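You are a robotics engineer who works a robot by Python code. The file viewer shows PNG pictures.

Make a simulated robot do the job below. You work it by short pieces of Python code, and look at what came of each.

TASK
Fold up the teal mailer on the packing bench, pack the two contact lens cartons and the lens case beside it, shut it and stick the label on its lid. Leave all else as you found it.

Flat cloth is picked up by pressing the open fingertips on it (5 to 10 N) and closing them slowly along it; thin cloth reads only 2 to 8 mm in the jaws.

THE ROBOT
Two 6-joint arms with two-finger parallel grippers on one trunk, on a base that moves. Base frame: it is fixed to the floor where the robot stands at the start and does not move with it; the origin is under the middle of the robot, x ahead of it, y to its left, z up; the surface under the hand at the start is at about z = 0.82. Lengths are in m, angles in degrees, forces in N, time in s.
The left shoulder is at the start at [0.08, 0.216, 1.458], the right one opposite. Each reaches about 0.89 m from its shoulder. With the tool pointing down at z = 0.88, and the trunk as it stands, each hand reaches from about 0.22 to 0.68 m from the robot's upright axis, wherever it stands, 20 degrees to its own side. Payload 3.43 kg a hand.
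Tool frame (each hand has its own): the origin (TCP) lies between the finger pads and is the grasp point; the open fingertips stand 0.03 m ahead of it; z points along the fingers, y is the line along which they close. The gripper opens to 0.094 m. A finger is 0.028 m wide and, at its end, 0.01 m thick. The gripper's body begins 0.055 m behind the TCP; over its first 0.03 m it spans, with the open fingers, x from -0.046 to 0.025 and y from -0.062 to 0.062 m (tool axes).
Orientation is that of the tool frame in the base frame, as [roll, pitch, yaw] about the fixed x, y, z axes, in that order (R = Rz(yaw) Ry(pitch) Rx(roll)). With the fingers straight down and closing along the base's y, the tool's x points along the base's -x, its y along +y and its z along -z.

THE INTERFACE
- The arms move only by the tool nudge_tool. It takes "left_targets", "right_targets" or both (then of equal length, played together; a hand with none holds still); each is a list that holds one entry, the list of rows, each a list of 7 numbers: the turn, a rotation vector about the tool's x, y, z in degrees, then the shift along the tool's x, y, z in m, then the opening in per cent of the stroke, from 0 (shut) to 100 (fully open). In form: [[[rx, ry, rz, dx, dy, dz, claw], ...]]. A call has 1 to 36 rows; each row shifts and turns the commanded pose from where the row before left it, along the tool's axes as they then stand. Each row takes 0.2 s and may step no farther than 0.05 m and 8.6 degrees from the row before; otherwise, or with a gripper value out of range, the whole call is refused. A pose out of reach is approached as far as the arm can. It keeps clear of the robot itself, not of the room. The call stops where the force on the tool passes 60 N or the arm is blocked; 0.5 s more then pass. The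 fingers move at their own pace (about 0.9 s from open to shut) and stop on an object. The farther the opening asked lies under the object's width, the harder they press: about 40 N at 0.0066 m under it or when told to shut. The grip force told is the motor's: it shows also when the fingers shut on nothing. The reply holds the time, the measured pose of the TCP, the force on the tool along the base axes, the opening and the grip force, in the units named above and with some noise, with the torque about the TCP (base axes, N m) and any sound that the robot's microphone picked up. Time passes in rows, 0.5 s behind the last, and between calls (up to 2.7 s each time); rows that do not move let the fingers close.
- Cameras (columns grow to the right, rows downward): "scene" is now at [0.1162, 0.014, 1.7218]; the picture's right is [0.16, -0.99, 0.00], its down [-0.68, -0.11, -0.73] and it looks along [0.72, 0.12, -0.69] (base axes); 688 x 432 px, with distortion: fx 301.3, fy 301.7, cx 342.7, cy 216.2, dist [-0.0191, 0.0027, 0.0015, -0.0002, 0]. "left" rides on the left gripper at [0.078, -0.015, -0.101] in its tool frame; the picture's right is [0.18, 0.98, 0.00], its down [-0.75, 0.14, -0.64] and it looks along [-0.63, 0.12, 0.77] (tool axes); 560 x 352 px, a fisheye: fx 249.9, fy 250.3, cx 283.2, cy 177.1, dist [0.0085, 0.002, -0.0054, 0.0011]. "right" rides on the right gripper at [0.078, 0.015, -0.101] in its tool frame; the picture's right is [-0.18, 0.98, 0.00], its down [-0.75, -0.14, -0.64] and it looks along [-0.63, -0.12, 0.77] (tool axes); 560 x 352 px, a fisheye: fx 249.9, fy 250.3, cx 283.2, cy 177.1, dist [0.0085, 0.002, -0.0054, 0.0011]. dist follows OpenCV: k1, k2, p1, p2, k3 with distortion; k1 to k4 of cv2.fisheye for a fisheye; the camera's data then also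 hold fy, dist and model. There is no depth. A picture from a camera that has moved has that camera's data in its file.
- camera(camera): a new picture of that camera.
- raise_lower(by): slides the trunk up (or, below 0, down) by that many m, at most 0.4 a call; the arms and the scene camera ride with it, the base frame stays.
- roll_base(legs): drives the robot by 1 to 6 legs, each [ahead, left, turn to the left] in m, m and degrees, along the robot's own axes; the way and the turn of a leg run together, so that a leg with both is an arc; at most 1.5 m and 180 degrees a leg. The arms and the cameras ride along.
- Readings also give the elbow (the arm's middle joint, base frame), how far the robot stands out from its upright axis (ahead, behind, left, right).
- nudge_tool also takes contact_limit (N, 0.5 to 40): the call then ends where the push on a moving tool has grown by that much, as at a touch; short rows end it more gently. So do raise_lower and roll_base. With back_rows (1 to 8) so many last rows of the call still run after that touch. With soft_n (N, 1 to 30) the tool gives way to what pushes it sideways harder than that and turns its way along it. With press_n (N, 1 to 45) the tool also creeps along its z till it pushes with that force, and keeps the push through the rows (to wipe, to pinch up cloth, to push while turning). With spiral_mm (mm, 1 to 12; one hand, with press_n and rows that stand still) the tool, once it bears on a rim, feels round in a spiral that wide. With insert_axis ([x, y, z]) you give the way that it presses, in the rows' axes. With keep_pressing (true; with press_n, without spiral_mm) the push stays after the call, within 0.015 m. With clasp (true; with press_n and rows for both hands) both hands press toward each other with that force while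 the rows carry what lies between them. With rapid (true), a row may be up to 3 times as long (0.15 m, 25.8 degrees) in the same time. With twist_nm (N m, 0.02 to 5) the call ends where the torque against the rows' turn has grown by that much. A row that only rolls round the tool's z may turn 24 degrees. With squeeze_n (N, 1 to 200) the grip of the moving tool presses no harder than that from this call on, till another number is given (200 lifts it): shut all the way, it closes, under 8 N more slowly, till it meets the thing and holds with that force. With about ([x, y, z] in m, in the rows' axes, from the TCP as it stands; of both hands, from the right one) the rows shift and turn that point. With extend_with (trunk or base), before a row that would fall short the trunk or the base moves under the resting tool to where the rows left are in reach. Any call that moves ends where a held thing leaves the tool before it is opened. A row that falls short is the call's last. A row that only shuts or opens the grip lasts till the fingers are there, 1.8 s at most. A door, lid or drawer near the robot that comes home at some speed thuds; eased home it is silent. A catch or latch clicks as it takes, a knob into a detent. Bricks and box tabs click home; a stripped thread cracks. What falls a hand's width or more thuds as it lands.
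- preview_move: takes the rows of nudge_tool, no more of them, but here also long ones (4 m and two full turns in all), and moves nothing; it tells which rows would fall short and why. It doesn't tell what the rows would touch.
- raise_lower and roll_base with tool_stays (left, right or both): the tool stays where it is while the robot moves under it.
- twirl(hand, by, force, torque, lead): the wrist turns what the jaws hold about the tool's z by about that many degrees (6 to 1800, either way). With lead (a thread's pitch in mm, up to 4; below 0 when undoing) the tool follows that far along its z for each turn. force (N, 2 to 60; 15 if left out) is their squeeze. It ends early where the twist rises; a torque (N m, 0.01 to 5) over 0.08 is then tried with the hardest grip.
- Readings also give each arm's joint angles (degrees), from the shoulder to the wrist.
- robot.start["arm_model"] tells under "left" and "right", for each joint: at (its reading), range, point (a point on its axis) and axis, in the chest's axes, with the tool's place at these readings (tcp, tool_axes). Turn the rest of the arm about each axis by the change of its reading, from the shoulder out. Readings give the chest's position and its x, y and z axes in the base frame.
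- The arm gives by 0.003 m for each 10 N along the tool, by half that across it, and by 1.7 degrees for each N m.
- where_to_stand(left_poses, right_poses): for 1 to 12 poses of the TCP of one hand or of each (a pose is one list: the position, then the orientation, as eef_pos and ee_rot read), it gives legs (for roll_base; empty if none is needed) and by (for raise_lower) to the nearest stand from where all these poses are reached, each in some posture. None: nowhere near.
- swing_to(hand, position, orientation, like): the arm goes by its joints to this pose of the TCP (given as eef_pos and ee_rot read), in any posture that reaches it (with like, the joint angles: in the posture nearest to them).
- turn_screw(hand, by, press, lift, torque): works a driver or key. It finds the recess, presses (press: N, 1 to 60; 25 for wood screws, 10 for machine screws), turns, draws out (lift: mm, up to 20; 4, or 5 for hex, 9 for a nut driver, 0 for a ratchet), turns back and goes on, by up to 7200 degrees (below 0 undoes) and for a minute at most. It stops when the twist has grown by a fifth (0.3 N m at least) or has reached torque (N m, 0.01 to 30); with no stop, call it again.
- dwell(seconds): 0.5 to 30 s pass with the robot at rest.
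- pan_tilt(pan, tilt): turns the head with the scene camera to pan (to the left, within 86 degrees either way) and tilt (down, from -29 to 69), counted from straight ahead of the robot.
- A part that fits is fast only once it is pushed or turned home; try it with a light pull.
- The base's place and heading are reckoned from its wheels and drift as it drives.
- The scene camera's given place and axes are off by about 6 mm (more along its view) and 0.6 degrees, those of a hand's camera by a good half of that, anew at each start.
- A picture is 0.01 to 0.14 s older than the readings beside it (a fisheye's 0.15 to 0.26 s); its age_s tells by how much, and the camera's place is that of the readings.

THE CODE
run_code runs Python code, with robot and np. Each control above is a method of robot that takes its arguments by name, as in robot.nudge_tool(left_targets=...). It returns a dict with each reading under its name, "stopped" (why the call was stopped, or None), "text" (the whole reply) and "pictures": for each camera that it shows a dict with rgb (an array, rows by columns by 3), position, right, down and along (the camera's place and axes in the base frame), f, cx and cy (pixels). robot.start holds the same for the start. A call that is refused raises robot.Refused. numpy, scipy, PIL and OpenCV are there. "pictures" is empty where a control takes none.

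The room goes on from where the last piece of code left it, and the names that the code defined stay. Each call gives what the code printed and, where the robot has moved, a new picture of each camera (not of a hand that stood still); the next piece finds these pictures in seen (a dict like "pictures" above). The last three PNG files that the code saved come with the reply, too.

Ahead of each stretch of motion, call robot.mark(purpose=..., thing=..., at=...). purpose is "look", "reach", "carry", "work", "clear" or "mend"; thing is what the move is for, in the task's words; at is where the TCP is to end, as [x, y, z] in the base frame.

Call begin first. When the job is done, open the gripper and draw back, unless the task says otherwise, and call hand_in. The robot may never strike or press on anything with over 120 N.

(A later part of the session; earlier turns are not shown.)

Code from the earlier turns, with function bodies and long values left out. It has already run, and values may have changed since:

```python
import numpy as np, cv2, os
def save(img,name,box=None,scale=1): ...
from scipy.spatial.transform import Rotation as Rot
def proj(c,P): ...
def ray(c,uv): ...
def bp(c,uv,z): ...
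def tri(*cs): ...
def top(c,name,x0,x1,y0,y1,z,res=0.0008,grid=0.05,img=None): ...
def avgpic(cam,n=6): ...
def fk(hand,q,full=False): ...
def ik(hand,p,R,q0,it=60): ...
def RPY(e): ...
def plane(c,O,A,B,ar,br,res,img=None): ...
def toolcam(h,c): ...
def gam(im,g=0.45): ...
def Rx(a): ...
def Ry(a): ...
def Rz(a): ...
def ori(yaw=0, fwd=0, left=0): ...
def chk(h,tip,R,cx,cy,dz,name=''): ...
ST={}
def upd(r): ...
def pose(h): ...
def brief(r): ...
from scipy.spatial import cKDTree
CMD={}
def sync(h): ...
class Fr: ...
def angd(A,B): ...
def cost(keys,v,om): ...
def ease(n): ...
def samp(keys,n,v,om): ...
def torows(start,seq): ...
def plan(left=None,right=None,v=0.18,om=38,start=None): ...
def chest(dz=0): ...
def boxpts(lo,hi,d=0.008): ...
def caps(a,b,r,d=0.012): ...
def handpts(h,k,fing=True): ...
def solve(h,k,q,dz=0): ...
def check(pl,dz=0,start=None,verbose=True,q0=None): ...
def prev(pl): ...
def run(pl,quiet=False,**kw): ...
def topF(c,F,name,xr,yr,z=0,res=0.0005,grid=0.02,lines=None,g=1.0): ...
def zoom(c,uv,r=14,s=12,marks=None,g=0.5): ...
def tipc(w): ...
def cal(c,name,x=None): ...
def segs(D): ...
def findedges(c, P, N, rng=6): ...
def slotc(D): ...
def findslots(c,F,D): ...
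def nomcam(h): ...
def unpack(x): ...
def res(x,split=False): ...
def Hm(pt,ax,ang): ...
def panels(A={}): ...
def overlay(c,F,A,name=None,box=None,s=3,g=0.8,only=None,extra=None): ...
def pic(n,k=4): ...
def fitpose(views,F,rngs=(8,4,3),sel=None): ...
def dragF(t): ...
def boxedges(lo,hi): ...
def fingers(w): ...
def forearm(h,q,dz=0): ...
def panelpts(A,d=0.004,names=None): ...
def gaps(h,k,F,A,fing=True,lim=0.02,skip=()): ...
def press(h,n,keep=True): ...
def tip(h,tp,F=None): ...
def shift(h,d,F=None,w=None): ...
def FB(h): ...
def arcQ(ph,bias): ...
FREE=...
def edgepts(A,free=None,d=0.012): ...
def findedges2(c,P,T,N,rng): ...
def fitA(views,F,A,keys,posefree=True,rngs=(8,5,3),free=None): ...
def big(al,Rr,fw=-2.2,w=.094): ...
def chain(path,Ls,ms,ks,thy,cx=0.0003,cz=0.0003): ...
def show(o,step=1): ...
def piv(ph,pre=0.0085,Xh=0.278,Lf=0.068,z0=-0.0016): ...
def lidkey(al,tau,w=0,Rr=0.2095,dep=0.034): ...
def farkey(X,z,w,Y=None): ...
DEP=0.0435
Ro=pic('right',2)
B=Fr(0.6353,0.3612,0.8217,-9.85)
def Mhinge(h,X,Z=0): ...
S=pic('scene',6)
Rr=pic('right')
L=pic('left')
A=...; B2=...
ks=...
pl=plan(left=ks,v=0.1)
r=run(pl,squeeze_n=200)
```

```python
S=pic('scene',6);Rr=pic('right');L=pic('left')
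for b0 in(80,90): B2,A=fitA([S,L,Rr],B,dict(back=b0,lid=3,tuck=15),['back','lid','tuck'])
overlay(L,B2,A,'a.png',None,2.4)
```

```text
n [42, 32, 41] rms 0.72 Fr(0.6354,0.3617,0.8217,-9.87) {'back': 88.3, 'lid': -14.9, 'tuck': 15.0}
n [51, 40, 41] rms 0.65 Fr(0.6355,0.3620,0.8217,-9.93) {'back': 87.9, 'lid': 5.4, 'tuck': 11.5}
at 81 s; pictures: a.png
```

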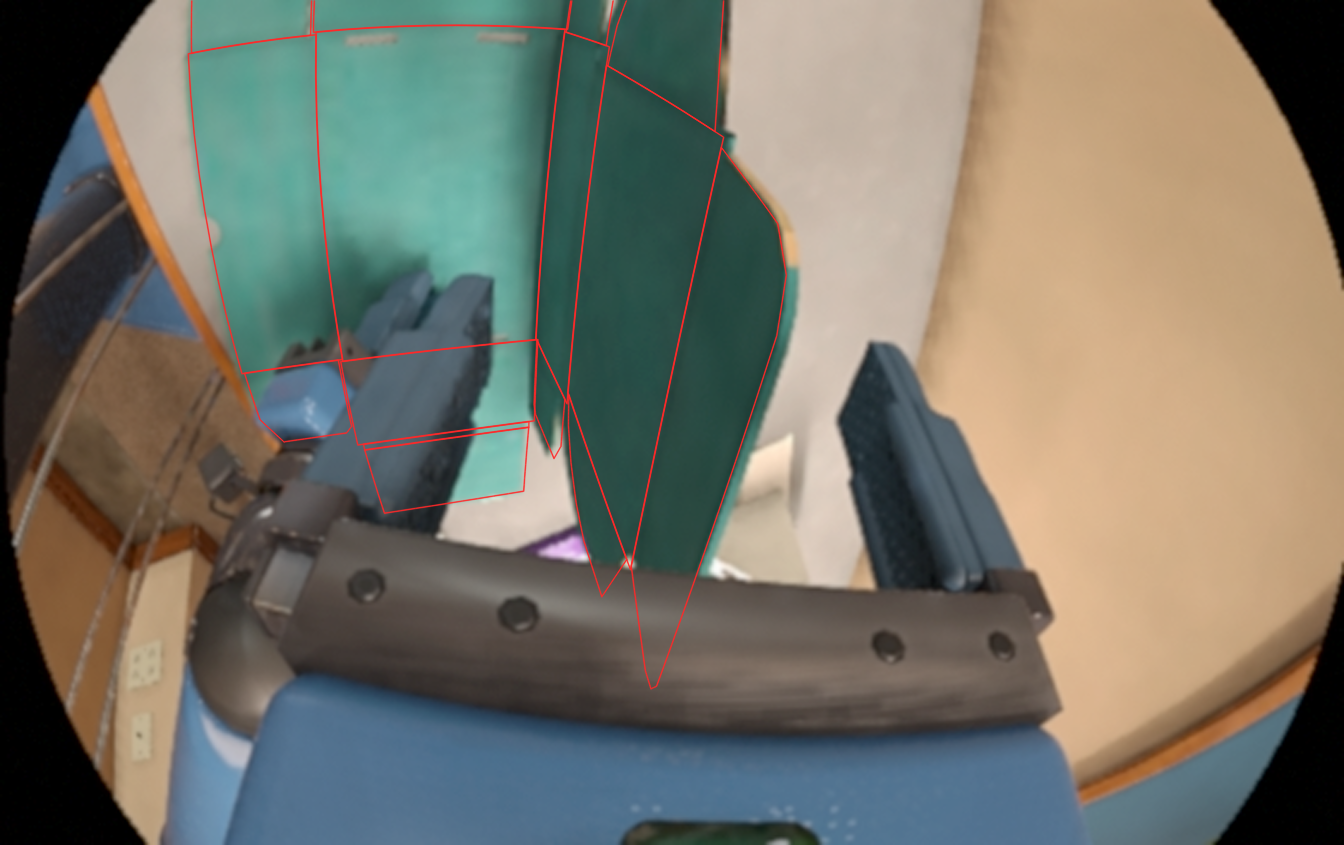

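```python
B=Fr(0.6354,0.3617,0.8217,-9.88);A=dict(back=88,lid=5.4,tuck=12)
sync('left')
# the holder's commanded pose lies under its measured one by the spring of its press
pr,Rr_=pose('right');Fh=np.array(ST['right_wrist_force'])
CMD['right']=[pr-np.array([Fh[0]*.0003,Fh[1]*.0003,Fh[2]*.00028]),Rr_,0.0095]
FW=0.06;NEAR=(0,-FW/2,0.03);FY=0.05
HOLD2=ori(0,5,15);HTP2=(0.014,-0.0145,0.03)
def pathgaps(pl,A,skip=(),lim=0.012,F=None):
    F=F or B;PP=panelpts(A)
    for h,s in pl.items():
        m={}
        for i,k in enumerate(s):
            T=cKDTree(F.inv(handpts(h,k)))
            for n,P in PP.items():
                if n in skip: continue
                d=T.query(P)[0].min()
                if d<lim and d<m.get(n,(9,))[0]: m[n]=(round(float(d),3),i)
        print('  gaps',h,m)
kl=[shift('left',[-0.018,0.003,0.04]),B.key([-0.05,0.07,0.26],ori(-90,33,0),.08),B.key([-0.105,0.07,0.14],ori(-90,20,0),FW),B.key([-0.150,FY,0.003],ori(-90,4.5,0),FW,NEAR)]
kh2=B.key([0.018,-0.06,0.004],HOLD2,0.0095,HTP2)
kr=[shift('right',[0,0,0.022]),B.key([0.018,-0.06,0.016],HOLD2,0.0095,HTP2),kh2]
pl=plan(left=kl,right=kr);q=check(pl);pathgaps(pl,A);prev(pl)
def farc(ph,pre,tau,Xe=-0.143,z0=-0.0016,Lf=0.074):
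    a=np.radians(ph);return B.key([Xe+Lf-(Lf-pre)*np.cos(a),FY,z0+(Lf-pre)*np.sin(a)],ori(-90,tau,0),FW,NEAR)
st={'left':kl[-1],'right':kh2}
pf={'left':[farc(p,.005,4.5+p*.1) for p in range(0,126,5)]};check(pf,0,st,q0=q);pathgaps(pf,A,skip=('front',))
print(gaps('right',kh2,B,dict(A,front=125)))
```

```text
rows 12 hand gap (np.float64(0.062), 11) body z {'left': (np.float64(0.088), 11), 'right': (np.float64(0.068), 0)} unreach [] dq {'left': 11, 'right': 3} q end {'left': array([-17., -24.,   0., 104.,  -1., -76., -80.]), 'right': array([-32.,   4.,   0.,  78.,   9., -68.,  38.])}
  gaps left {'front': (0.008, 11)}
  gaps right {'floor': (0.003, 0), 'lid': (0.0, 10), 'dR': (0.001, 10), 'tuck': (0.001, 10)}
every row is in reach
rows 26 hand gap (np.float64(0.038), 25) body z {'left': (np.float64(0.083), 0)} unreach [] dq {'left': 2} q end {'left': array([-15., -15.,   0., 106.,  -2., -75., -82.])}
  gaps left {'floor': (0.004, 0)}
{'floor': 0.004, 'lid': 0.001, 'tuck': 0.003, 'dR': 0.002}
at 81 s; pictures: scene
```

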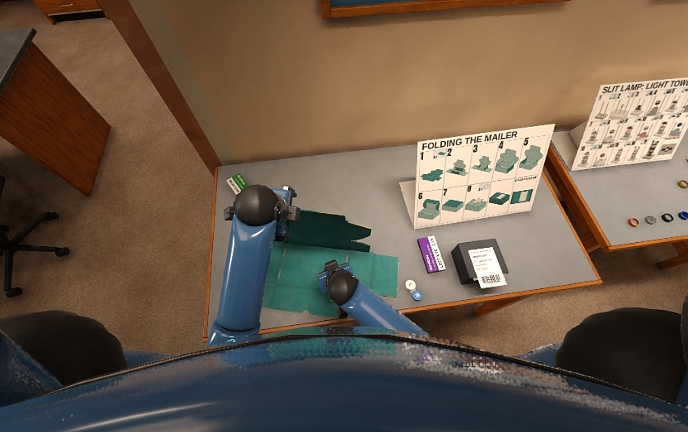

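```python
HOLD2=ori(0,7,15)
kh2=B.key([-0.002,-0.06,0.004],HOLD2,0.0095,HTP2)
print(gaps('right',kh2,B,dict(A,front=128),lim=0.03))
kr=[shift('right',[0,0,0.022]),B.key([-0.002,-0.06,0.014],HOLD2,0.0095,HTP2),kh2]
pl=plan(left=kl,right=kr);q=check(pl);pathgaps(pl,A)
st={'left':kl[-1],'right':kh2};check(pf,0,st,q0=q)
robot.mark(purpose="reach",thing="teal mailer",at=[float(v) for v in kl[-1][0]])
r=run(pl);print(tip('left',NEAR),tip('right',HTP2))
r=press('right',28);print(tip('left',NEAR),tip('right',HTP2))
```

```text
{'floor': 0.004, 'front': 0.013, 'lid': 0.024, 'tuck': 0.029, 'feR': 0.018, 'dR': 0.025}
rows 12 hand gap (np.float64(0.051), 11) body z {'left': (np.float64(0.088), 11), 'right': (np.float64(0.068), 0)} unreach [] dq {'left': 11, 'right': 3} q end {'left': array([-17., -24.,   0., 104.,  -1., -76., -80.]), 'right': array([-35.,   0.,   0.,  82.,   7., -67.,  42.])}
  gaps left {'front': (0.008, 11)}
  gaps right {'floor': (0.003, 0)}
rows 26 hand gap (np.float64(0.036), 25) body z {'left': (np.float64(0.083), 0)} unreach [] dq {'left': 2} q end {'left': array([-15., -15.,   0., 106.,  -2., -75., -82.])}
t 84.3 stopped: None
  left [0.5236, 0.432, 0.8562] [175.5, 0.0, 80.3] F [-0.4, 0.9, 0.4] T [-0.03, -0.01, 0.04] w 0.0594 0.1 q [-18.3, -24.2, 0.0, 104.3, -0.8, -75.8, -78.7]
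  right [0.6326, 0.304, 0.8562] [165.5, 6.5, 168.2] F [-0.9, -1.3, 3.1] T [-0.05, -0.01, -0.03] w 0.0092 0.1 q [-35.3, -0.1, 0.0, 82.0, 6.2, -67.1, 42.2]
  >> left joints allow a turn about the tool's z of: [90.0, -250.0]
  >> right joints allow a turn about the tool's z of: [130.0, -210.0]
  chest z 1.4978
  err left [ 0.0003  0.     -0.0008] 0.18
  err right [-0.0016 -0.0029 -0.0037] 0.68
[-0.1498  0.05    0.0022] [-0.0033 -0.0635  0.0005]
t 85.8 stopped: None
  left [0.521, 0.4305, 0.858] [175.4, 0.0, 80.3] F [0.5, 0.7, -0.2] T [0.01, 0.0, 0.0] w 0.0594 0.1 q [-18.3, -24.2, 0.0, 104.2, -0.8, -75.7, -78.7]
  right [0.6327, 0.3036, 0.8547] [165.3, 6.2, 168.2] F [-1.8, -2.3, 26.6] T [-0.1, 0.37, 0.05] w 0.0087 0.0 q [-34.9, 0.4, 0.0, 81.0, 6.9, -67.0, 41.6]
  >> right joints allow a turn about the tool's z of: [130.0, -210.0]
  chest z 1.4976
[-0.152   0.0481  0.004 ] [-0.0033 -0.0638 -0.001 ]
at 86 s; pictures: scene, right, left
```

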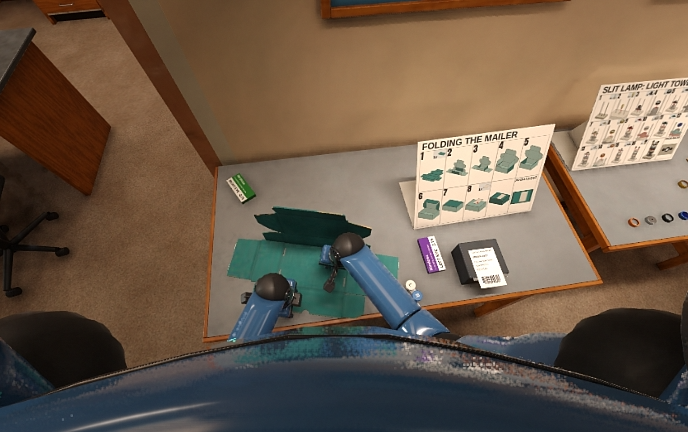

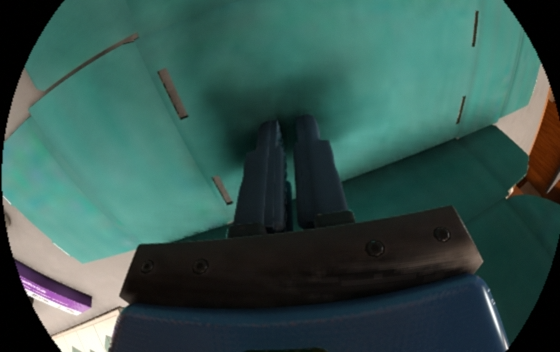

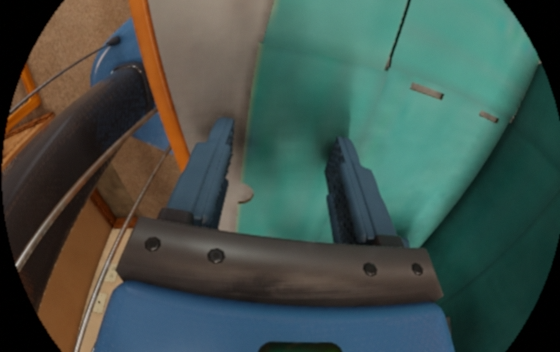

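```python
S=pic('scene',6);Rr=pic('right');L=pic('left')
B2,A=fitA([S,L,Rr],B,A,['back','lid','tuck']);print(B2)
Bl,_=fitA([L],B,A,[],free={k:FREE[k] for k in('front','feL','iL')})
overlay(L,B2,A,'a.png',None,2.4)
for uv in[(252,100),(246,150),(258,60)]: print(B2.inv(bp(L,uv,0.8228)))
```

```text
n [63, 12, 32] rms 0.52 Fr(0.6360,0.3622,0.8217,-9.72) {'back': 87.6, 'lid': 5.3, 'tuck': 7.7}
Fr(0.6360,0.3622,0.8217,-9.72)
n [13] rms 0.21 Fr(0.6362,0.3652,0.8217,-9.49) {}
[-0.1432  0.073   0.0011]
[-0.1428  0.0392  0.0011]
[-0.1433  0.0959  0.0011]
at 86 s; pictures: a.png
```

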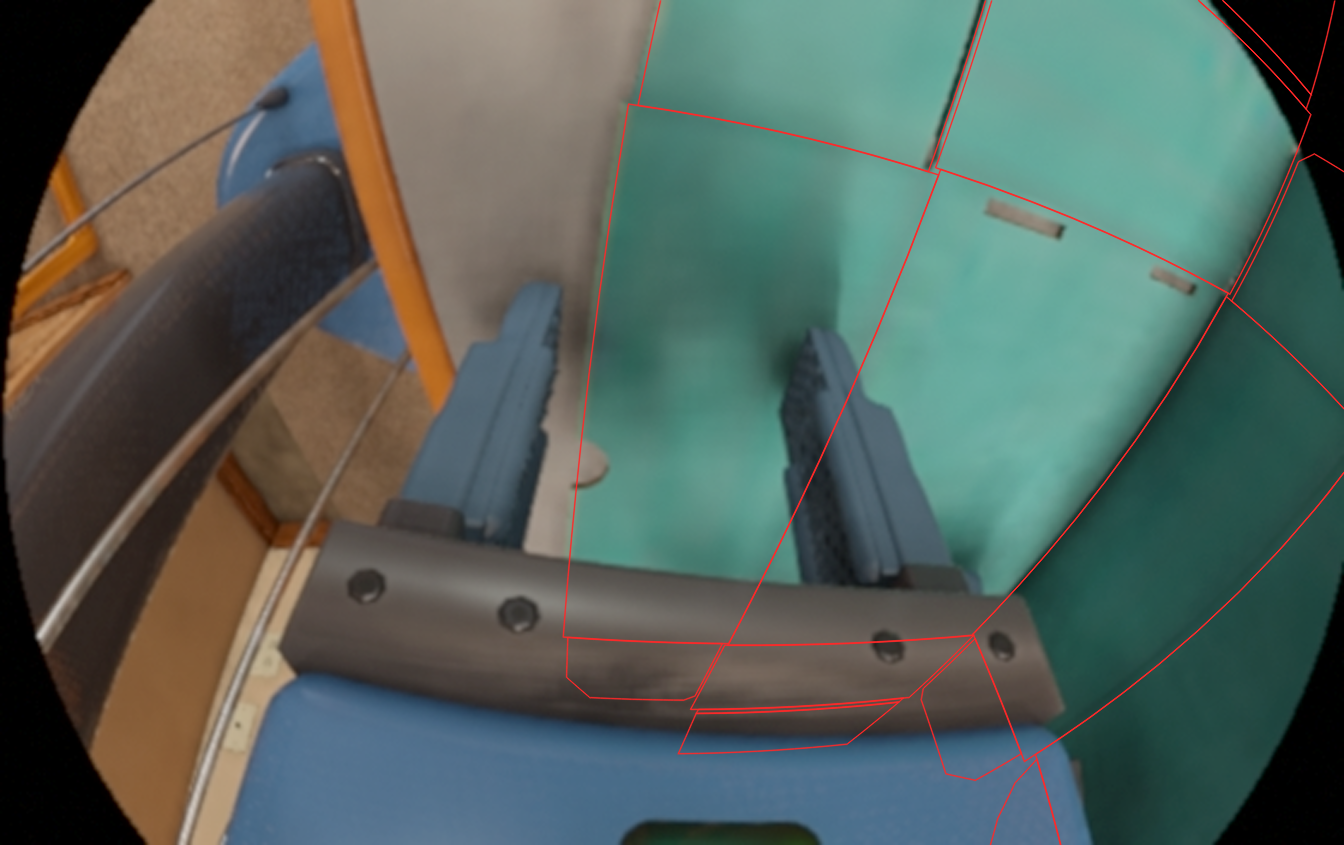

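```python
B=Fr(0.6360,0.3625,0.8217,-9.68);sync('left')
seq=[B.key(p,ori(-90,4.3,0),FW,NEAR) for p in([-.149,FY,.0005],[-.147,FY,-.003],[-.1445,FY,-.004],[-.1415,FY,-.004],[-.139,FY,-.004],[-.139,FY,-.004],[-.139,FY,-.004])]
robot.mark(purpose="work",thing="teal mailer",at=[float(v) for v in seq[-1][0]])
r=run({'left':seq});print(tip('left',NEAR),tip('left',(0,FW/2,.03)),FB('left'),FB('right'))
```

```text
t 87.2 stopped: None
  left [0.5304, 0.4326, 0.8524] [177.2, 0.1, 80.3] F [-10.4, 0.9, 9.9] T [0.15, 0.7, 0.02] w 0.0603 4.5 q [-16.4, -21.6, 0.0, 101.6, -0.2, -77.5, -80.9]
  right [0.6326, 0.3036, 0.8548] [165.2, 6.4, 168.2] F [1.4, -4.3, 26.6] T [-0.13, 0.24, 0.06] w 0.009 0.0 q [-35.0, 0.5, 0.0, 80.8, 6.7, -66.7, 41.7]
  >> left joints allow a turn about the tool's z of: [90.0, -250.0]
  chest z 1.4983
  err left [-0.0043  0.0021  0.0025] 1.5
[-0.1444  0.0513 -0.0007] [-0.0845  0.0513  0.0022] [-10.4033  -0.8615   9.9   ] [ 2.1031 -4.0034 26.6   ]
at 87 s; pictures: scene, left
```

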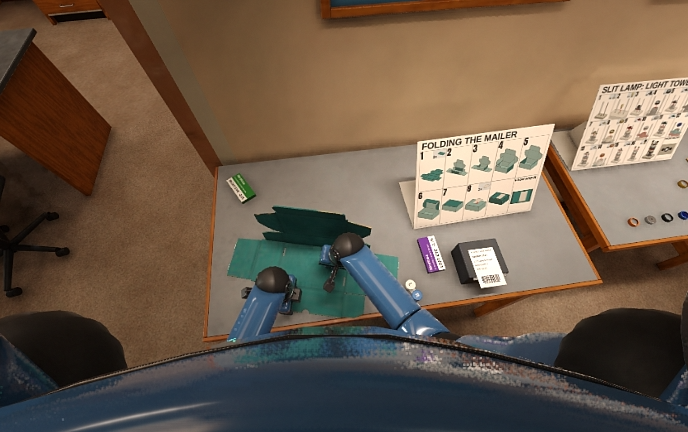

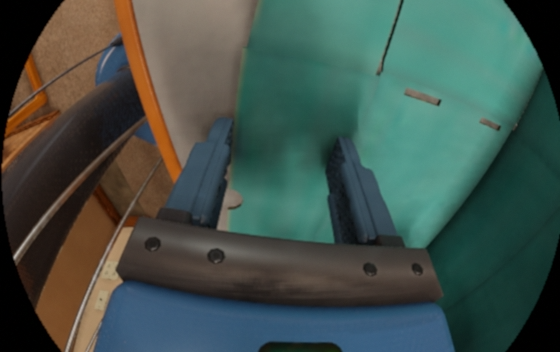

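```python
seq=[B.key(p,ori(-90,4.3,0),FW,NEAR) for p in([-.138,FY,-.003],[-.137,FY,-.0024],[-.1365,FY,-.0022],[-.1365,FY,-.0022])]
seq+=[farc(p,.0062,4.3+p*.1,z0=-0.0012) for p in(1,3,7,12,19,27,36,45,45,45)]
robot.mark(purpose="work",thing="teal mailer",at=[float(v) for v in farc(125,.006,17)[0]])
r=run({'left':seq});print(tip('left',NEAR),FB('left'),FB('right'),Mhinge('left',-.069))
```

```text
t 90.7 stopped: None
  left [0.5577, 0.4273, 0.9021] [171.3, 0.6, 80.2] F [-1.2, -0.6, 0.2] T [0.0, 0.02, 0.01] w 0.0596 0.1 q [-15.9, -22.8, 0.0, 111.3, -0.8, -79.9, -81.4]
  right [0.6339, 0.3046, 0.8542] [165.3, 6.3, 168.1] F [-0.2, -4.1, 28.0] T [-0.13, 0.33, 0.02] w 0.0086 0.0 q [-34.9, 0.4, 0.0, 80.9, 6.8, -66.8, 41.6]
  >> left joints allow a turn about the tool's z of: [90.0, -250.0]
  chest z 1.4976
  err left [ 0.0039  0.0001 -0.0006] 0.62
[-0.1132  0.0504  0.0462] [-1.082  -0.7932  0.2   ] [ 0.4922 -4.0753 28.    ] -0.063
at 91 s; pictures: scene, left
```

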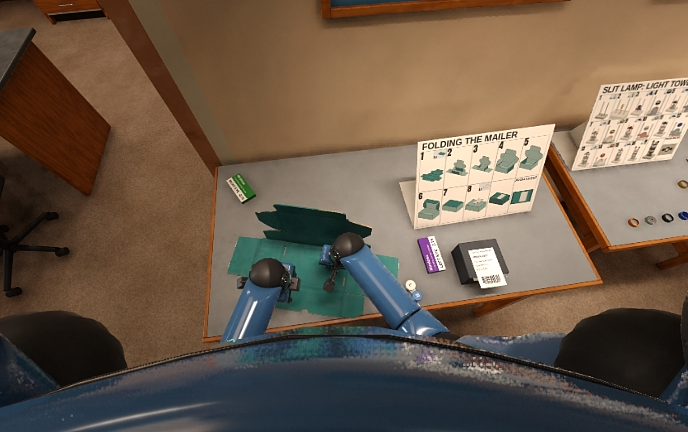

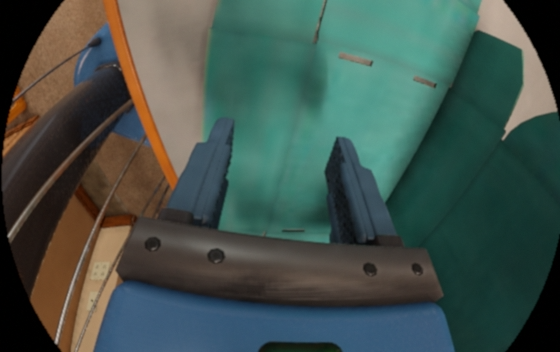

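```python
S=pic('scene',6);Rr=pic('right');L=pic('left')
B2,A2=fitA([S,L,Rr],B,A,['back','lid','front'])
print(B.inv(B2.P([-.143,.05,0])))
overlay(L,B2,A2,'a.png',None,2.4);overlay(Rr,B2,A2,'b.png',None,2.4)
```

```text
n [70, 18, 37] rms 0.6 Fr(0.6393,0.3609,0.8217,-10.92) {'back': 90.4, 'lid': 0.7, 'front': -5.8}
[-0.1383  0.0521  0.    ]
at 91 s; pictures: a.png, b.png
```

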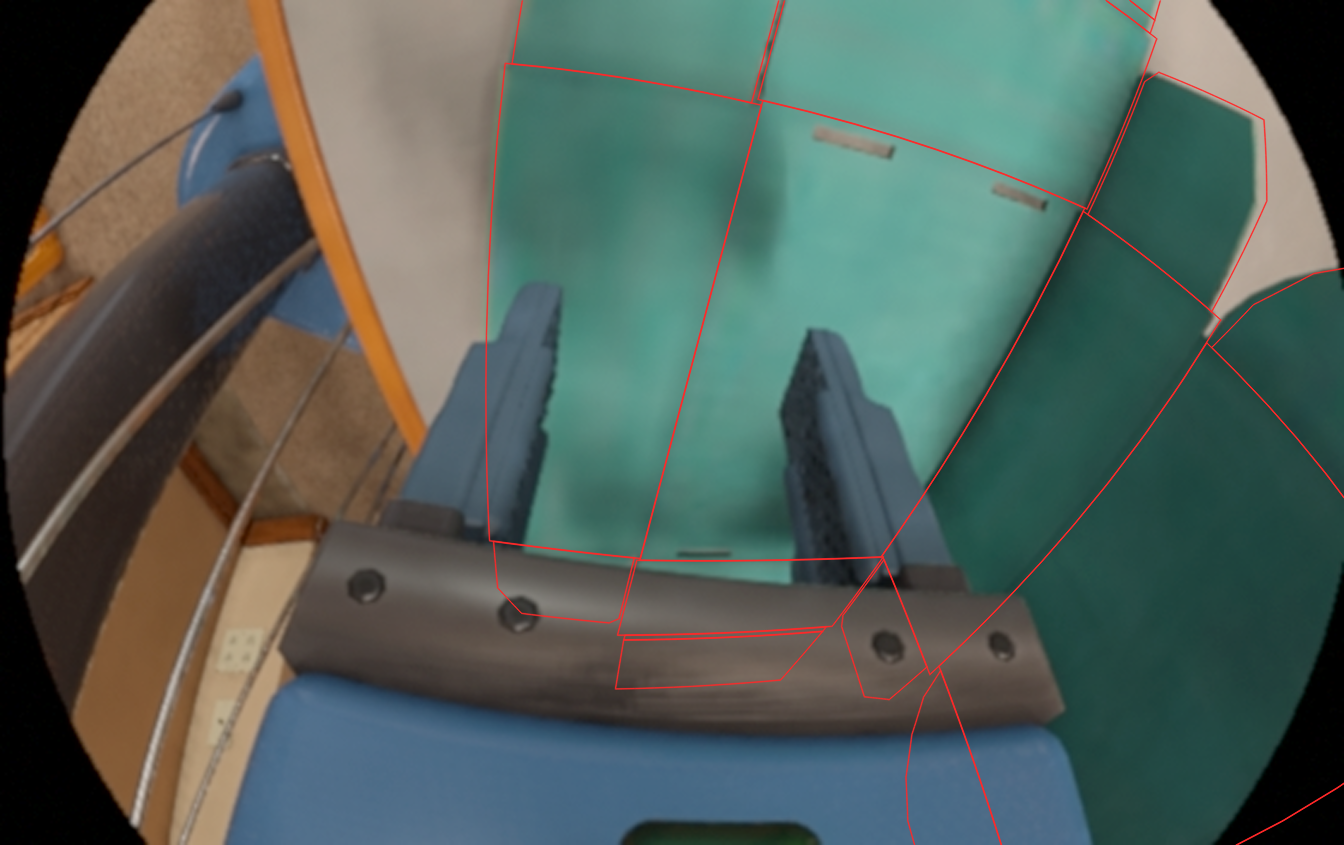

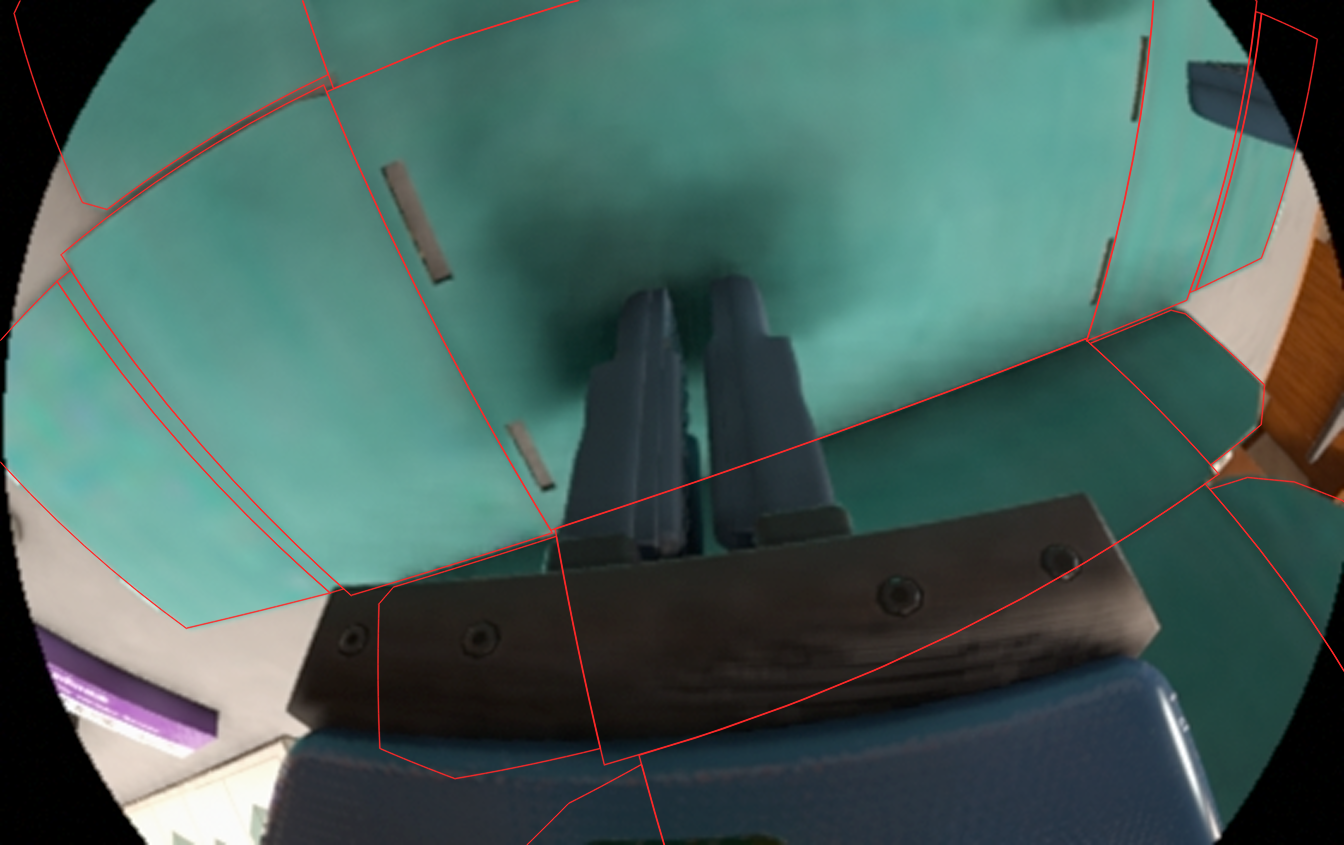

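```python
B2,A2=fitA([S,L,Rr],B2,dict(A,front=0),['back','lid']);B=B2
sync('left')
def cmdest(h,w=None):
    p,R=pose(h);F=np.array(ST[h+'_wrist_force']);T=np.array(ST[h+'_ft_torque'])
    CMD[h]=[p-F*[.0003,.0003,.00028],Rot.from_rotvec(-np.radians(1.7)*T).as_matrix()@R,CMD[h][2] if w is None else w]
cmdest('right')
FY=0.04
HOLD3=ori(0,5,32)
kh3=B.key([0.004,0.0,0.005],HOLD3,0.0095,HTP2)
print(gaps('right',kh3,B,dict(A,front=128),lim=0.03))
kl=[B.key([-0.145,FY,0.03],ori(-90,6,0),FW,NEAR),B.key([-0.1475,FY,0.003],ori(-90,4.8,0),FW,NEAR)]
kr=[shift('right',[0,0,0.02]),B.key([0.004,-0.005,0.014],HOLD3,0.0095,HTP2),kh3]
pl=plan(left=kl,right=kr,v=0.1,om=25);q=check(pl);pathgaps(pl,A)
st={'left':kl[-1],'right':kh3}
check({'left':[farc(p,.005,4.8+p*.1) for p in range(0,61,5)]},0,st,q0=q)
def farc2(ph,r_,tau,Y,lean,w=FW):
    a=np.radians(ph);return B.key([-.069-r_*np.cos(a),Y,r_*np.sin(a)],ori(-90,tau,-lean),w,(0,-w/2,.03))
pf={'left':[farc2(p,.06,15,.08,12,0.04) for p in range(40,126,5)]};check(pf,0,st,q0=q);pathgaps(pf,A,skip=('front',))
```

```text
n [68, 18, 38] rms 0.72 Fr(0.6396,0.3610,0.8217,-11.00) {'back': 90.8, 'lid': 0.1}
{'floor': 0.005, 'back': 0.021, 'front': 0.009, 'lid': 0.015, 'tuck': 0.025, 'feR': 0.027, 'dR': 0.023}
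rows 6 hand gap (np.float64(0.026), 5) body z {'left': (np.float64(0.088), 5), 'right': (np.float64(0.058), 5)} unreach [] dq {'left': 3, 'right': 6} q end {'left': array([-19., -23.,   0., 103.,  -1., -76., -79.]), 'right': array([-33.,   3.,   0.,  75.,  25., -54.,  33.])}
  gaps left {'front': (0.005, 5)}
  gaps right {'floor': (0.002, 0)}
rows 13 hand gap (np.float64(0.019), 4) body z {'left': (np.float64(0.083), 0)} unreach [] dq {'left': 2} q end {'left': array([-19., -22.,   0., 113.,  -2., -80., -80.])}
rows 18 hand gap (np.float64(0.056), 17) body z {'left': (np.float64(0.108), 0)} unreach [] dq {'left': 1} q end {'left': array([   2.,  -14.,    0.,  104.,   15.,  -77., -101.])}
  gaps left {}
at 91 s; pictures: none, as the robot has not moved
```

```python
FY=0.042
kh3=B.key([0.005,-0.01,0.006],HOLD3,0.0095,HTP2)
kl=[B.key([-0.145,FY,0.03],ori(-90,6,0),FW,NEAR),B.key([-0.149,FY,0.003],ori(-90,4.8,0),FW,NEAR)]
kr=[shift('right',[0,0,0.022]),B.key([0.005,-0.015,0.015],HOLD3,0.0095,HTP2),kh3]
pl=plan(left=kl,right=kr,v=0.1,om=25);q=check(pl);prev(pl)
robot.mark(purpose="mend",thing="teal mailer",at=[float(v) for v in kl[-1][0]])
r=run(pl);print(tip('left',NEAR),tip('right',HTP2))
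r=press('right',36);print(tip('left',NEAR),tip('right',HTP2))
```

```text
rows 6 hand gap (np.float64(0.037), 5) body z {'left': (np.float64(0.088), 5), 'right': (np.float64(0.059), 5)} unreach [] dq {'left': 2, 'right': 6} q end {'left': array([-19., -23.,   0., 104.,  -1., -76., -79.]), 'right': array([-32.,   2.,   0.,  76.,  25., -55.,  31.])}
every row is in reach
t 93.0 stopped: None
  left [0.5285, 0.4277, 0.8576] [175.1, -0.2, 78.9] F [-1.1, -0.2, -0.1] T [-0.03, 0.01, -0.01] w 0.0596 0.0 q [-19.2, -23.6, 0.0, 104.0, -1.2, -75.5, -79.2]
  right [0.6525, 0.3412, 0.8584] [148.3, 3.9, 166.6] F [0.5, -0.6, 0.2] T [0.0, -0.03, 0.0] w 0.0094 0.1 q [-31.3, 1.4, 0.0, 76.3, 25.2, -55.4, 30.9]
  >> left joints allow a turn about the tool's z of: [90.0, -250.0]
  >> right joints allow a turn about the tool's z of: [140.0, -200.0]
  chest z 1.4974
  err left [0.0003 0.0023 0.0005] 0.24
  err right [-0.0004 -0.0028 -0.0034] 0.57
[-0.1491  0.0444  0.0034] [ 0.0049 -0.0131  0.0027]
t 94.5 stopped: None
  left [0.5244, 0.4271, 0.8562] [174.9, -0.3, 79.0] F [-0.1, -1.1, -0.6] T [0.02, -0.02, 0.0] w 0.0596 0.1 q [-19.3, -23.6, 0.0, 103.8, -1.2, -75.4, -79.2]
  right [0.6517, 0.3411, 0.8539] [147.7, 3.8, 166.7] F [-5.9, -6.3, 35.7] T [-0.01, 0.41, 0.1] w 0.0078 0.0 q [-30.9, 2.2, 0.0, 74.0, 26.4, -54.3, 29.4]
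  >> right joints allow a turn about the tool's z of: [140.0, -200.0]
  chest z 1.4972
[-0.1529  0.0431  0.002 ] [ 0.0041 -0.013  -0.0018]
at 95 s; pictures: scene, right, left
```

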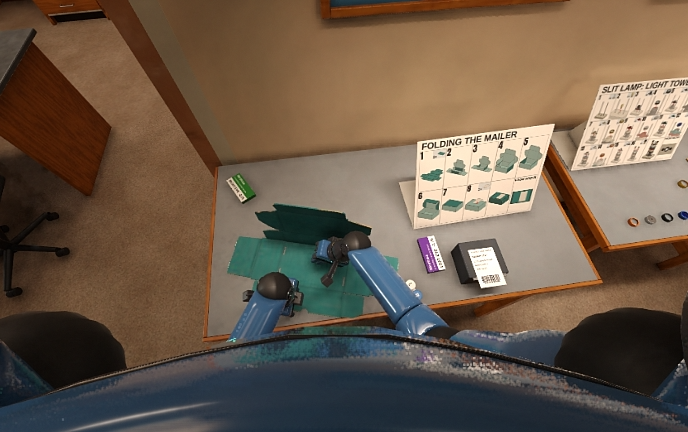

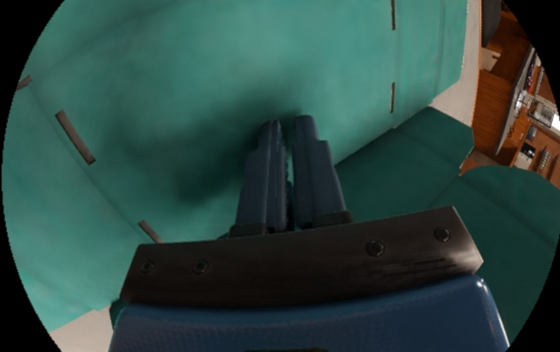

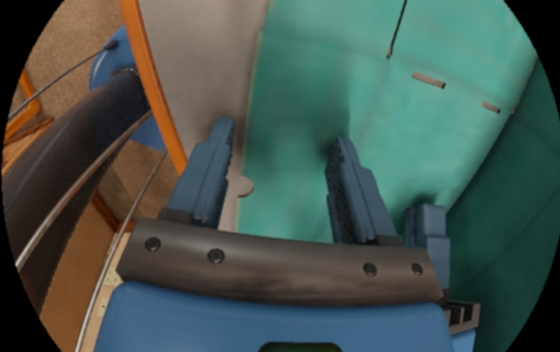

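```python
seq=[B.key(p,ori(-90,4.8,0),FW,NEAR) for p in([-.1485,FY,.0005],[-.147,FY,-.0015],[-.145,FY,-.002],[-.145,FY,-.002],[-.145,FY,-.002])]
robot.mark(purpose="work",thing="teal mailer",at=[float(v) for v in seq[-1][0]])
r=run({'left':seq},quiet=True);print(tip('left',NEAR),FB('left'))
def push(h,d,n,k=5):
    R=CMD[h][1];ax=[float(v) for v in R.T@B.R@np.array(d,float)];row=[0,0,0,0,0,0,CMD[h][2]/0.094*100]
    r=upd(robot.nudge_tool(**{h+'_targets':[[row]*k]},press_n=n,insert_axis=ax));brief(r);return r
r=push('left',[1,0,0],14);print(tip('left',NEAR),tip('left',(0,FW/2,.03)),FB('left'),FB('right'))
```

```text
[-0.1489  0.0412 -0.0006] [-3.0621 -0.4934  3.3   ]
t 96.8 stopped: None
  left [0.5324, 0.4258, 0.8534] [176.1, -0.3, 78.9] F [-11.2, 2.5, 5.2] T [0.1, 0.54, -0.01] w 0.0611 5.9 q [-18.6, -21.4, 0.0, 101.5, -0.8, -76.7, -80.0]
  right [0.6515, 0.3412, 0.854] [147.6, 4.1, 166.6] F [-4.3, -5.4, 35.5] T [-0.01, 0.32, 0.09] w 0.0078 0.0 q [-30.8, 2.3, 0.0, 73.8, 26.4, -54.0, 29.2]
  >> left joints allow a turn about the tool's z of: [90.0, -250.0]
  chest z 1.4983
[-0.1455  0.0434 -0.0003] [-0.0856  0.0432  0.0038] [-11.4713   0.3168   5.2   ] [-3.1905 -6.1213 35.5   ]
at 97 s; pictures: scene, left
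```

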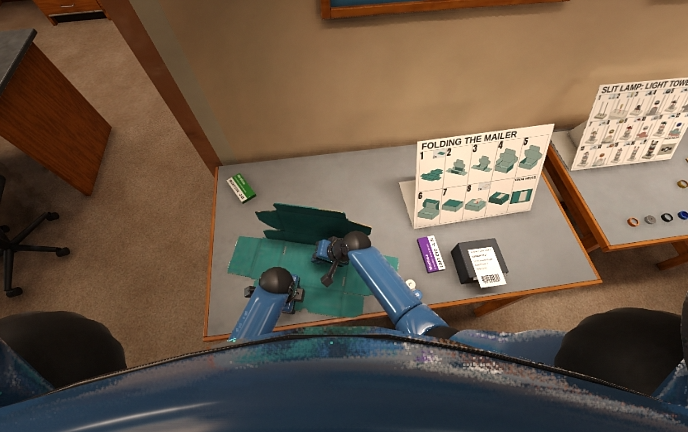

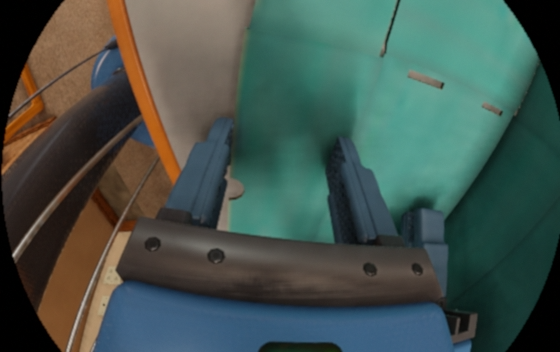

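```python
sync('left');CMD['left'][2]=FW
base=CMD['left'];Lf=0.074
def inc(ph): a=np.radians(ph);return [base[0]+B.R@[Lf*(1-np.cos(a)),0,0.0015+Lf*np.sin(a)*(1-0.03*ph/30)],base[1],FW]
seq=[inc(p) for p in(0,1.5,4,8,13,18,24,30,30,30)]
ax=[float(v) for v in base[1].T@B.R@[1.,0,0]]
r=run({'left':seq},press_n=15,insert_axis=ax);print(tip('left',NEAR),FB('left'),FB('right'),Mhinge('left',-.0715))
```

```text
t 99.2 stopped: None
  left [0.5525, 0.4195, 0.8891] [174.9, -0.3, 78.9] F [1.1, 0.2, 0.2] T [-0.01, -0.01, -0.01] w 0.0595 0.0 q [-18.1, -20.6, 0.0, 107.8, -1.1, -82.4, -80.5]
  right [0.652, 0.3411, 0.8539] [147.7, 3.6, 166.4] F [-6.9, -4.9, 37.5] T [0.01, 0.38, 0.03] w 0.0077 0.1 q [-30.8, 2.2, 0.0, 74.0, 26.5, -54.2, 29.4]
  >> left joints allow a turn about the tool's z of: [90.0, -250.0]
  chest z 1.497
  err left [ 0.0104 -0.0044 -0.0017] 1.2
[-0.1239  0.041   0.0349] [1.0416 0.4062 0.2   ] [-5.8382 -6.1267 37.5   ] 0.064
at 99 s; pictures: scene, left
```

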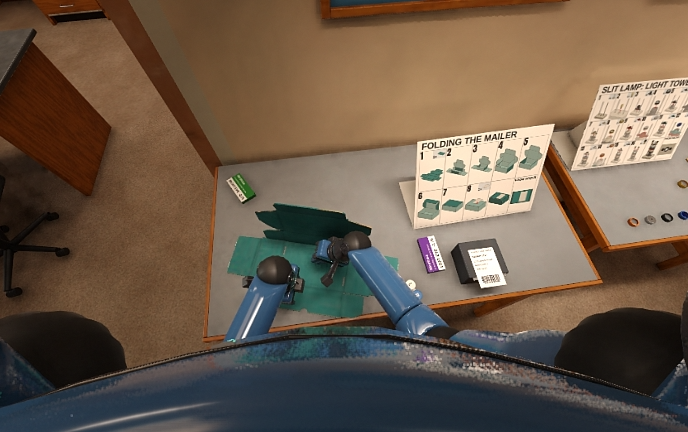

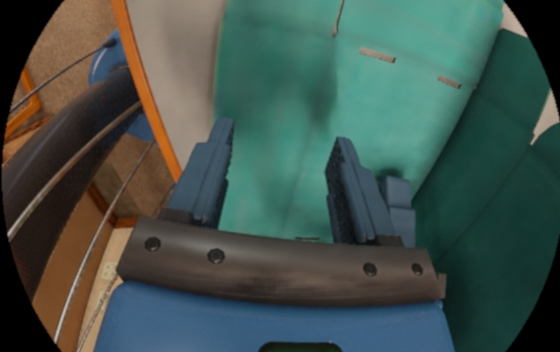

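```python
S=pic('scene',6);Rr=pic('right');L=pic('left')
B2,A2=fitA([S,L,Rr],B,dict(A,front=0),['back','lid','front'])
print(B.inv(B2.P([-.143,.05,0])))
a=overlay(L,B2,dict(A,front=0),'a.png',None,2.4);overlay(Rr,B2,dict(A,front=0),'b.png',None,2.4)
save(gam(L['rgb'],.7),'c.png',(170,0,400,130),6)
```

```text
n [62, 10, 32] rms 0.52 Fr(0.6395,0.3618,0.8217,-11.18) {'back': 89.2, 'lid': 2.1, 'front': -4.2}
[-0.143   0.0512  0.    ]
at 99 s; pictures: a.png, b.png, c.png
```

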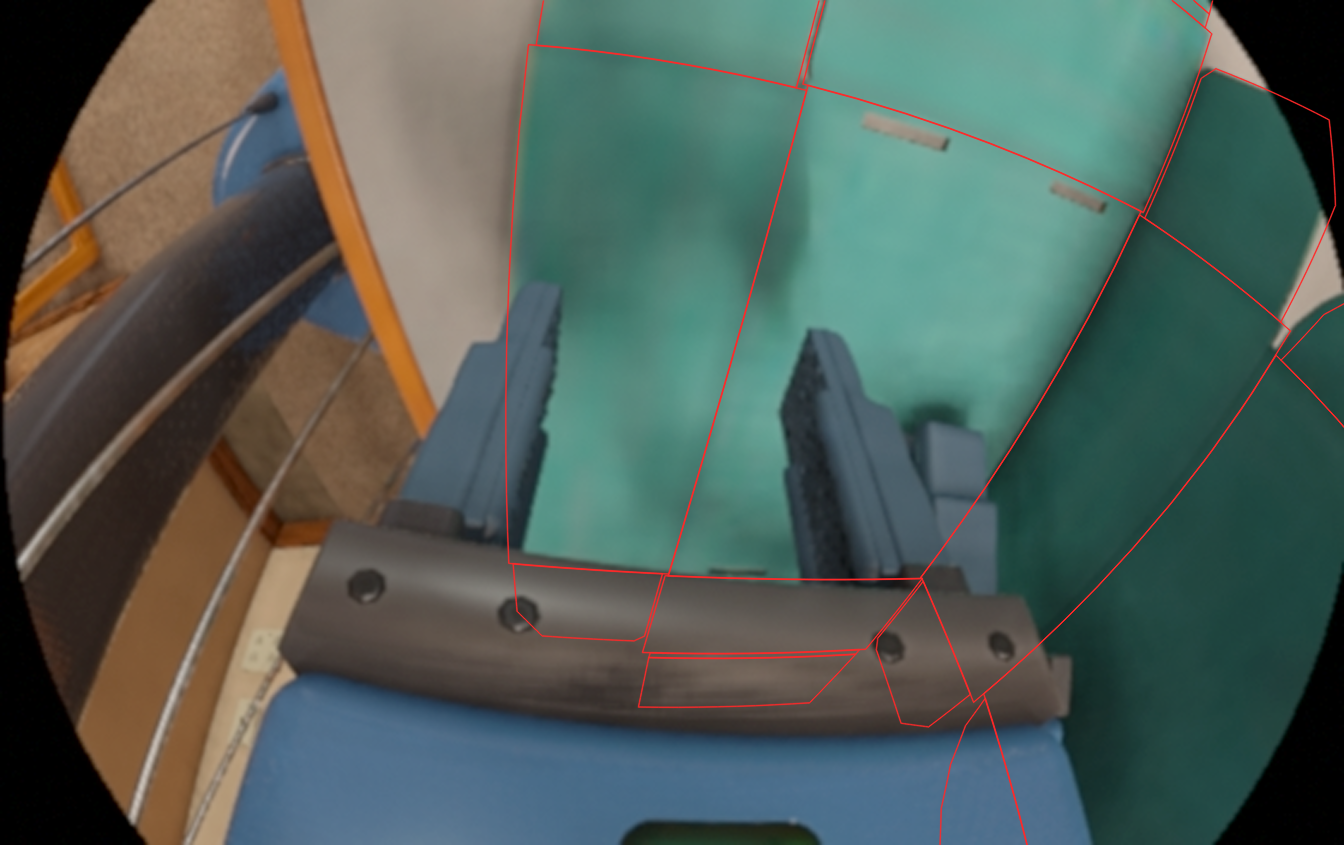

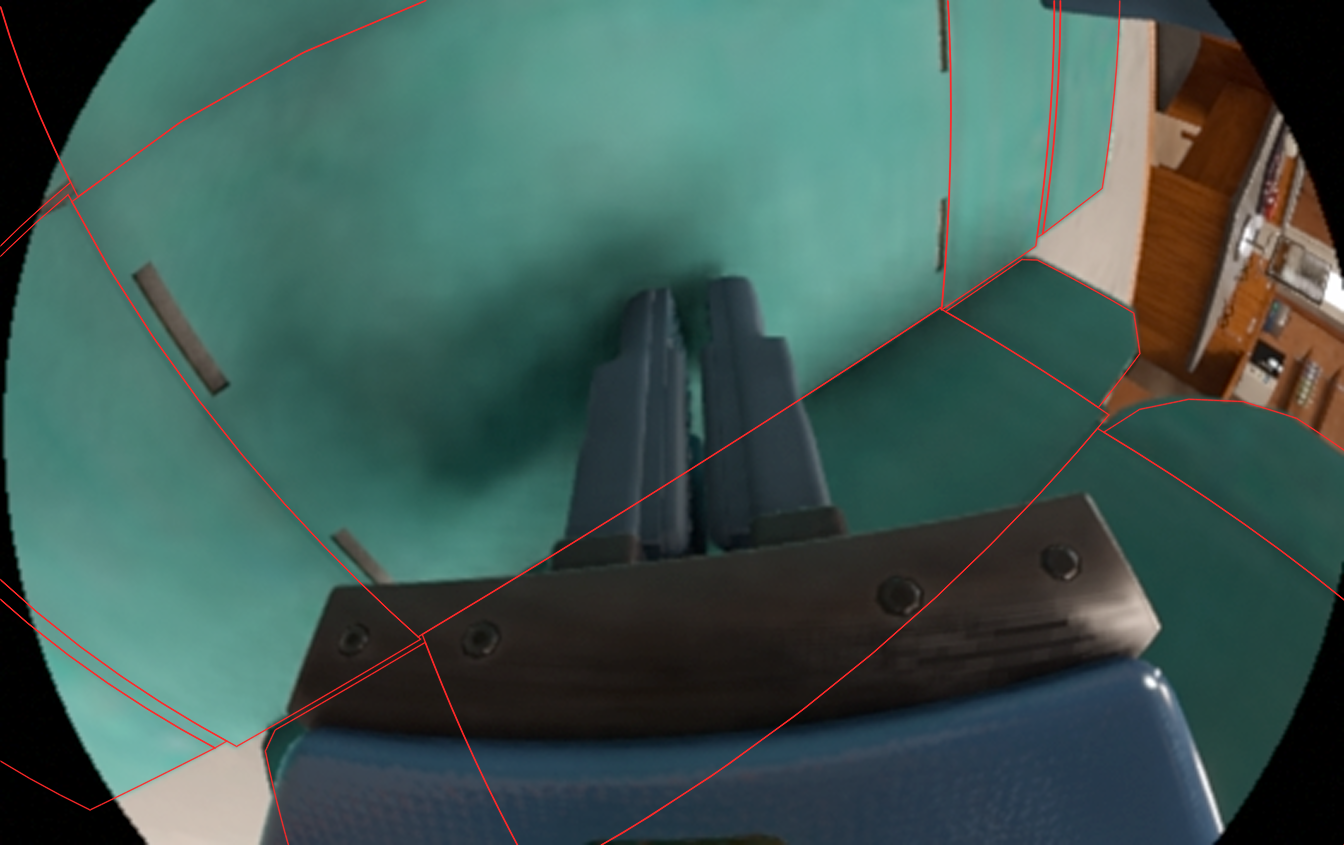

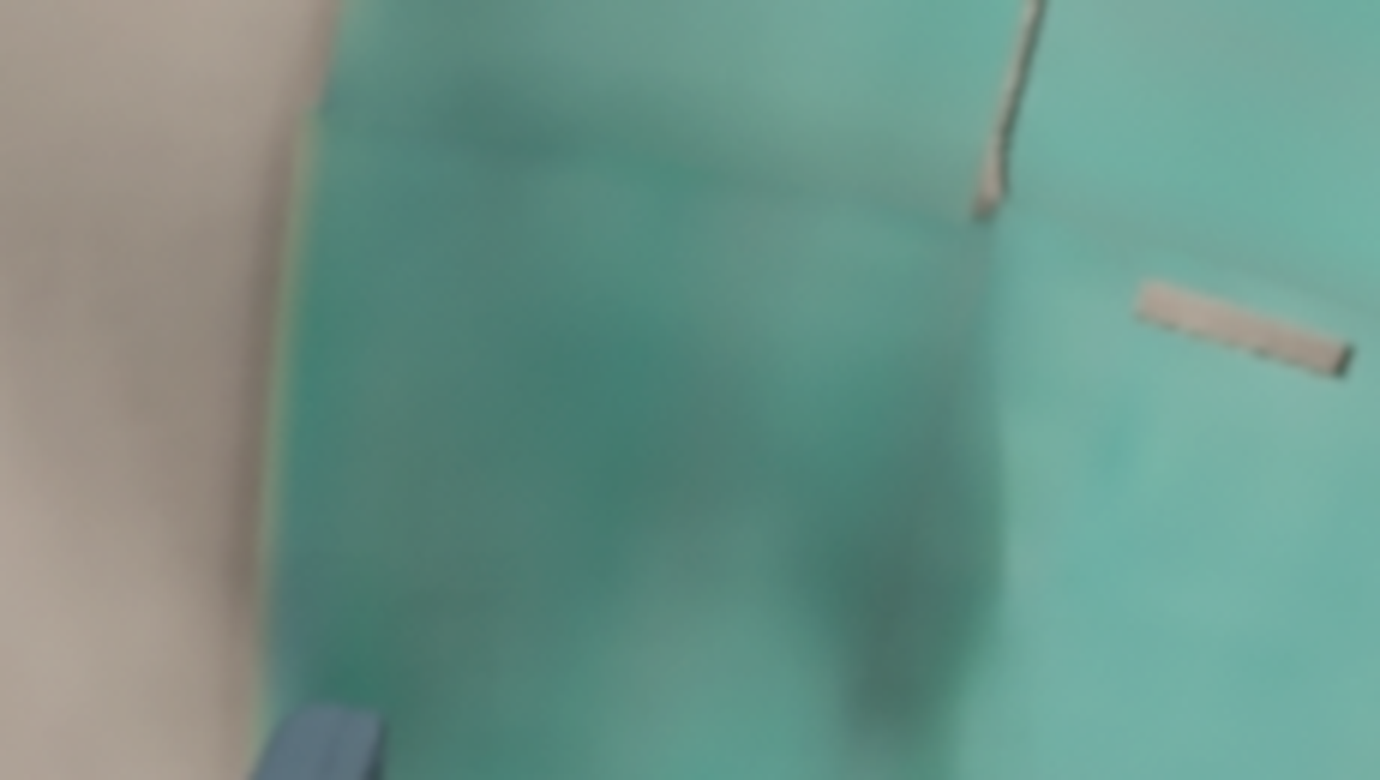

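```python
B=Fr(0.6395,0.3616,0.8217,-11.12);sync('left');FW=0.094;NEAR=(0,-0.047,0.03);FY=0.05;CMD['left'][2]=0.06
cmdest('right')
def fpiv(ph,pre,Xe=-0.1435,z0=-0.0012,Lf=0.074,k=0.5):
    a=np.radians(ph);return B.key([Xe+Lf-(Lf-pre)*np.cos(a),FY,z0+(Lf-pre*.7)*np.sin(a)],ori(-90,3.2-k*ph,0),FW,NEAR)
kl=[B.key([-0.150,FY,0.025],ori(-90,3.5,0),FW,NEAR),B.key([-0.1485,FY,0.002],ori(-90,3.2,0),FW,NEAR)]
pl=plan(left=kl,v=0.1);q=check(pl)
st={'left':kl[-1],'right':CMD['right']}
pf={'left':[fpiv(p,.008,k=.45) for p in range(0,56,5)]};check(pf,0,st,q0=q);pathgaps(pf,A,skip=('front',),lim=0.03)
```

```text
rows 3 hand gap (np.float64(0.04), 2) body z {'left': (np.float64(0.088), 2)} unreach [] dq {'left': 4} q end {'left': array([-16., -20.,   0., 101.,  -0., -79., -83.])}
rows 12 hand gap (np.float64(0.019), 11) body z {'left': (np.float64(0.085), 0)} unreach [] dq {'left': 3} q end {'left': array([ -13.,    1.,    0.,   85.,    2., -108.,  -86.])}
  gaps left {'floor': (0.004, 0), 'tuck': (0.001, 11), 'lid': (0.019, 11)}
at 99 s; pictures: none, as the robot has not moved
```

```python
pl['left']+=[B.key(p,ori(-90,3.2,0),FW,NEAR) for p in([-.1475,FY,-.0015],[-.145,FY,-.003],[-.142,FY,-.003],[-.139,FY,-.003],[-.136,FY,-.0028],[-.136,FY,-.0028],[-.136,FY,-.0028])]
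robot.mark(purpose="mend",thing="teal mailer",at=[float(v) for v in pl['left'][-1][0]])
r=run(pl);print(tip('left',NEAR),tip('left',(0,FW/2,.03)),FB('left'),FB('right'))
Lc=pic('left');save(gam(Lc['rgb'],.6),'b.png',(170,95,240,195),9)
```

```text
t 101.2 stopped: None
  left [0.5505, 0.4316, 0.8523] [178.3, -0.1, 78.9] F [-14.8, 0.9, 4.4] T [0.1, 0.65, -0.02] w 0.094 0.6 q [-14.9, -17.7, 0.0, 98.8, -0.2, -79.6, -83.7]
  right [0.6518, 0.3412, 0.854] [147.6, 4.1, 166.6] F [-3.2, -6.3, 34.3] T [0.0, 0.29, 0.05] w 0.0079 0.1 q [-30.8, 2.2, 0.0, 73.9, 26.4, -53.9, 29.3]
  >> left joints allow a turn about the tool's z of: [80.0, -250.0]
  chest z 1.4986
  err left [-0.0096  0.0034  0.0008] 1.5
[-0.1469  0.0516 -0.0008] [-0.053   0.0516  0.002 ] [-14.6957  -1.9713   4.4   ] [-1.9249 -6.7989 34.3   ]
at 101 s; pictures: scene, left, b.png
```

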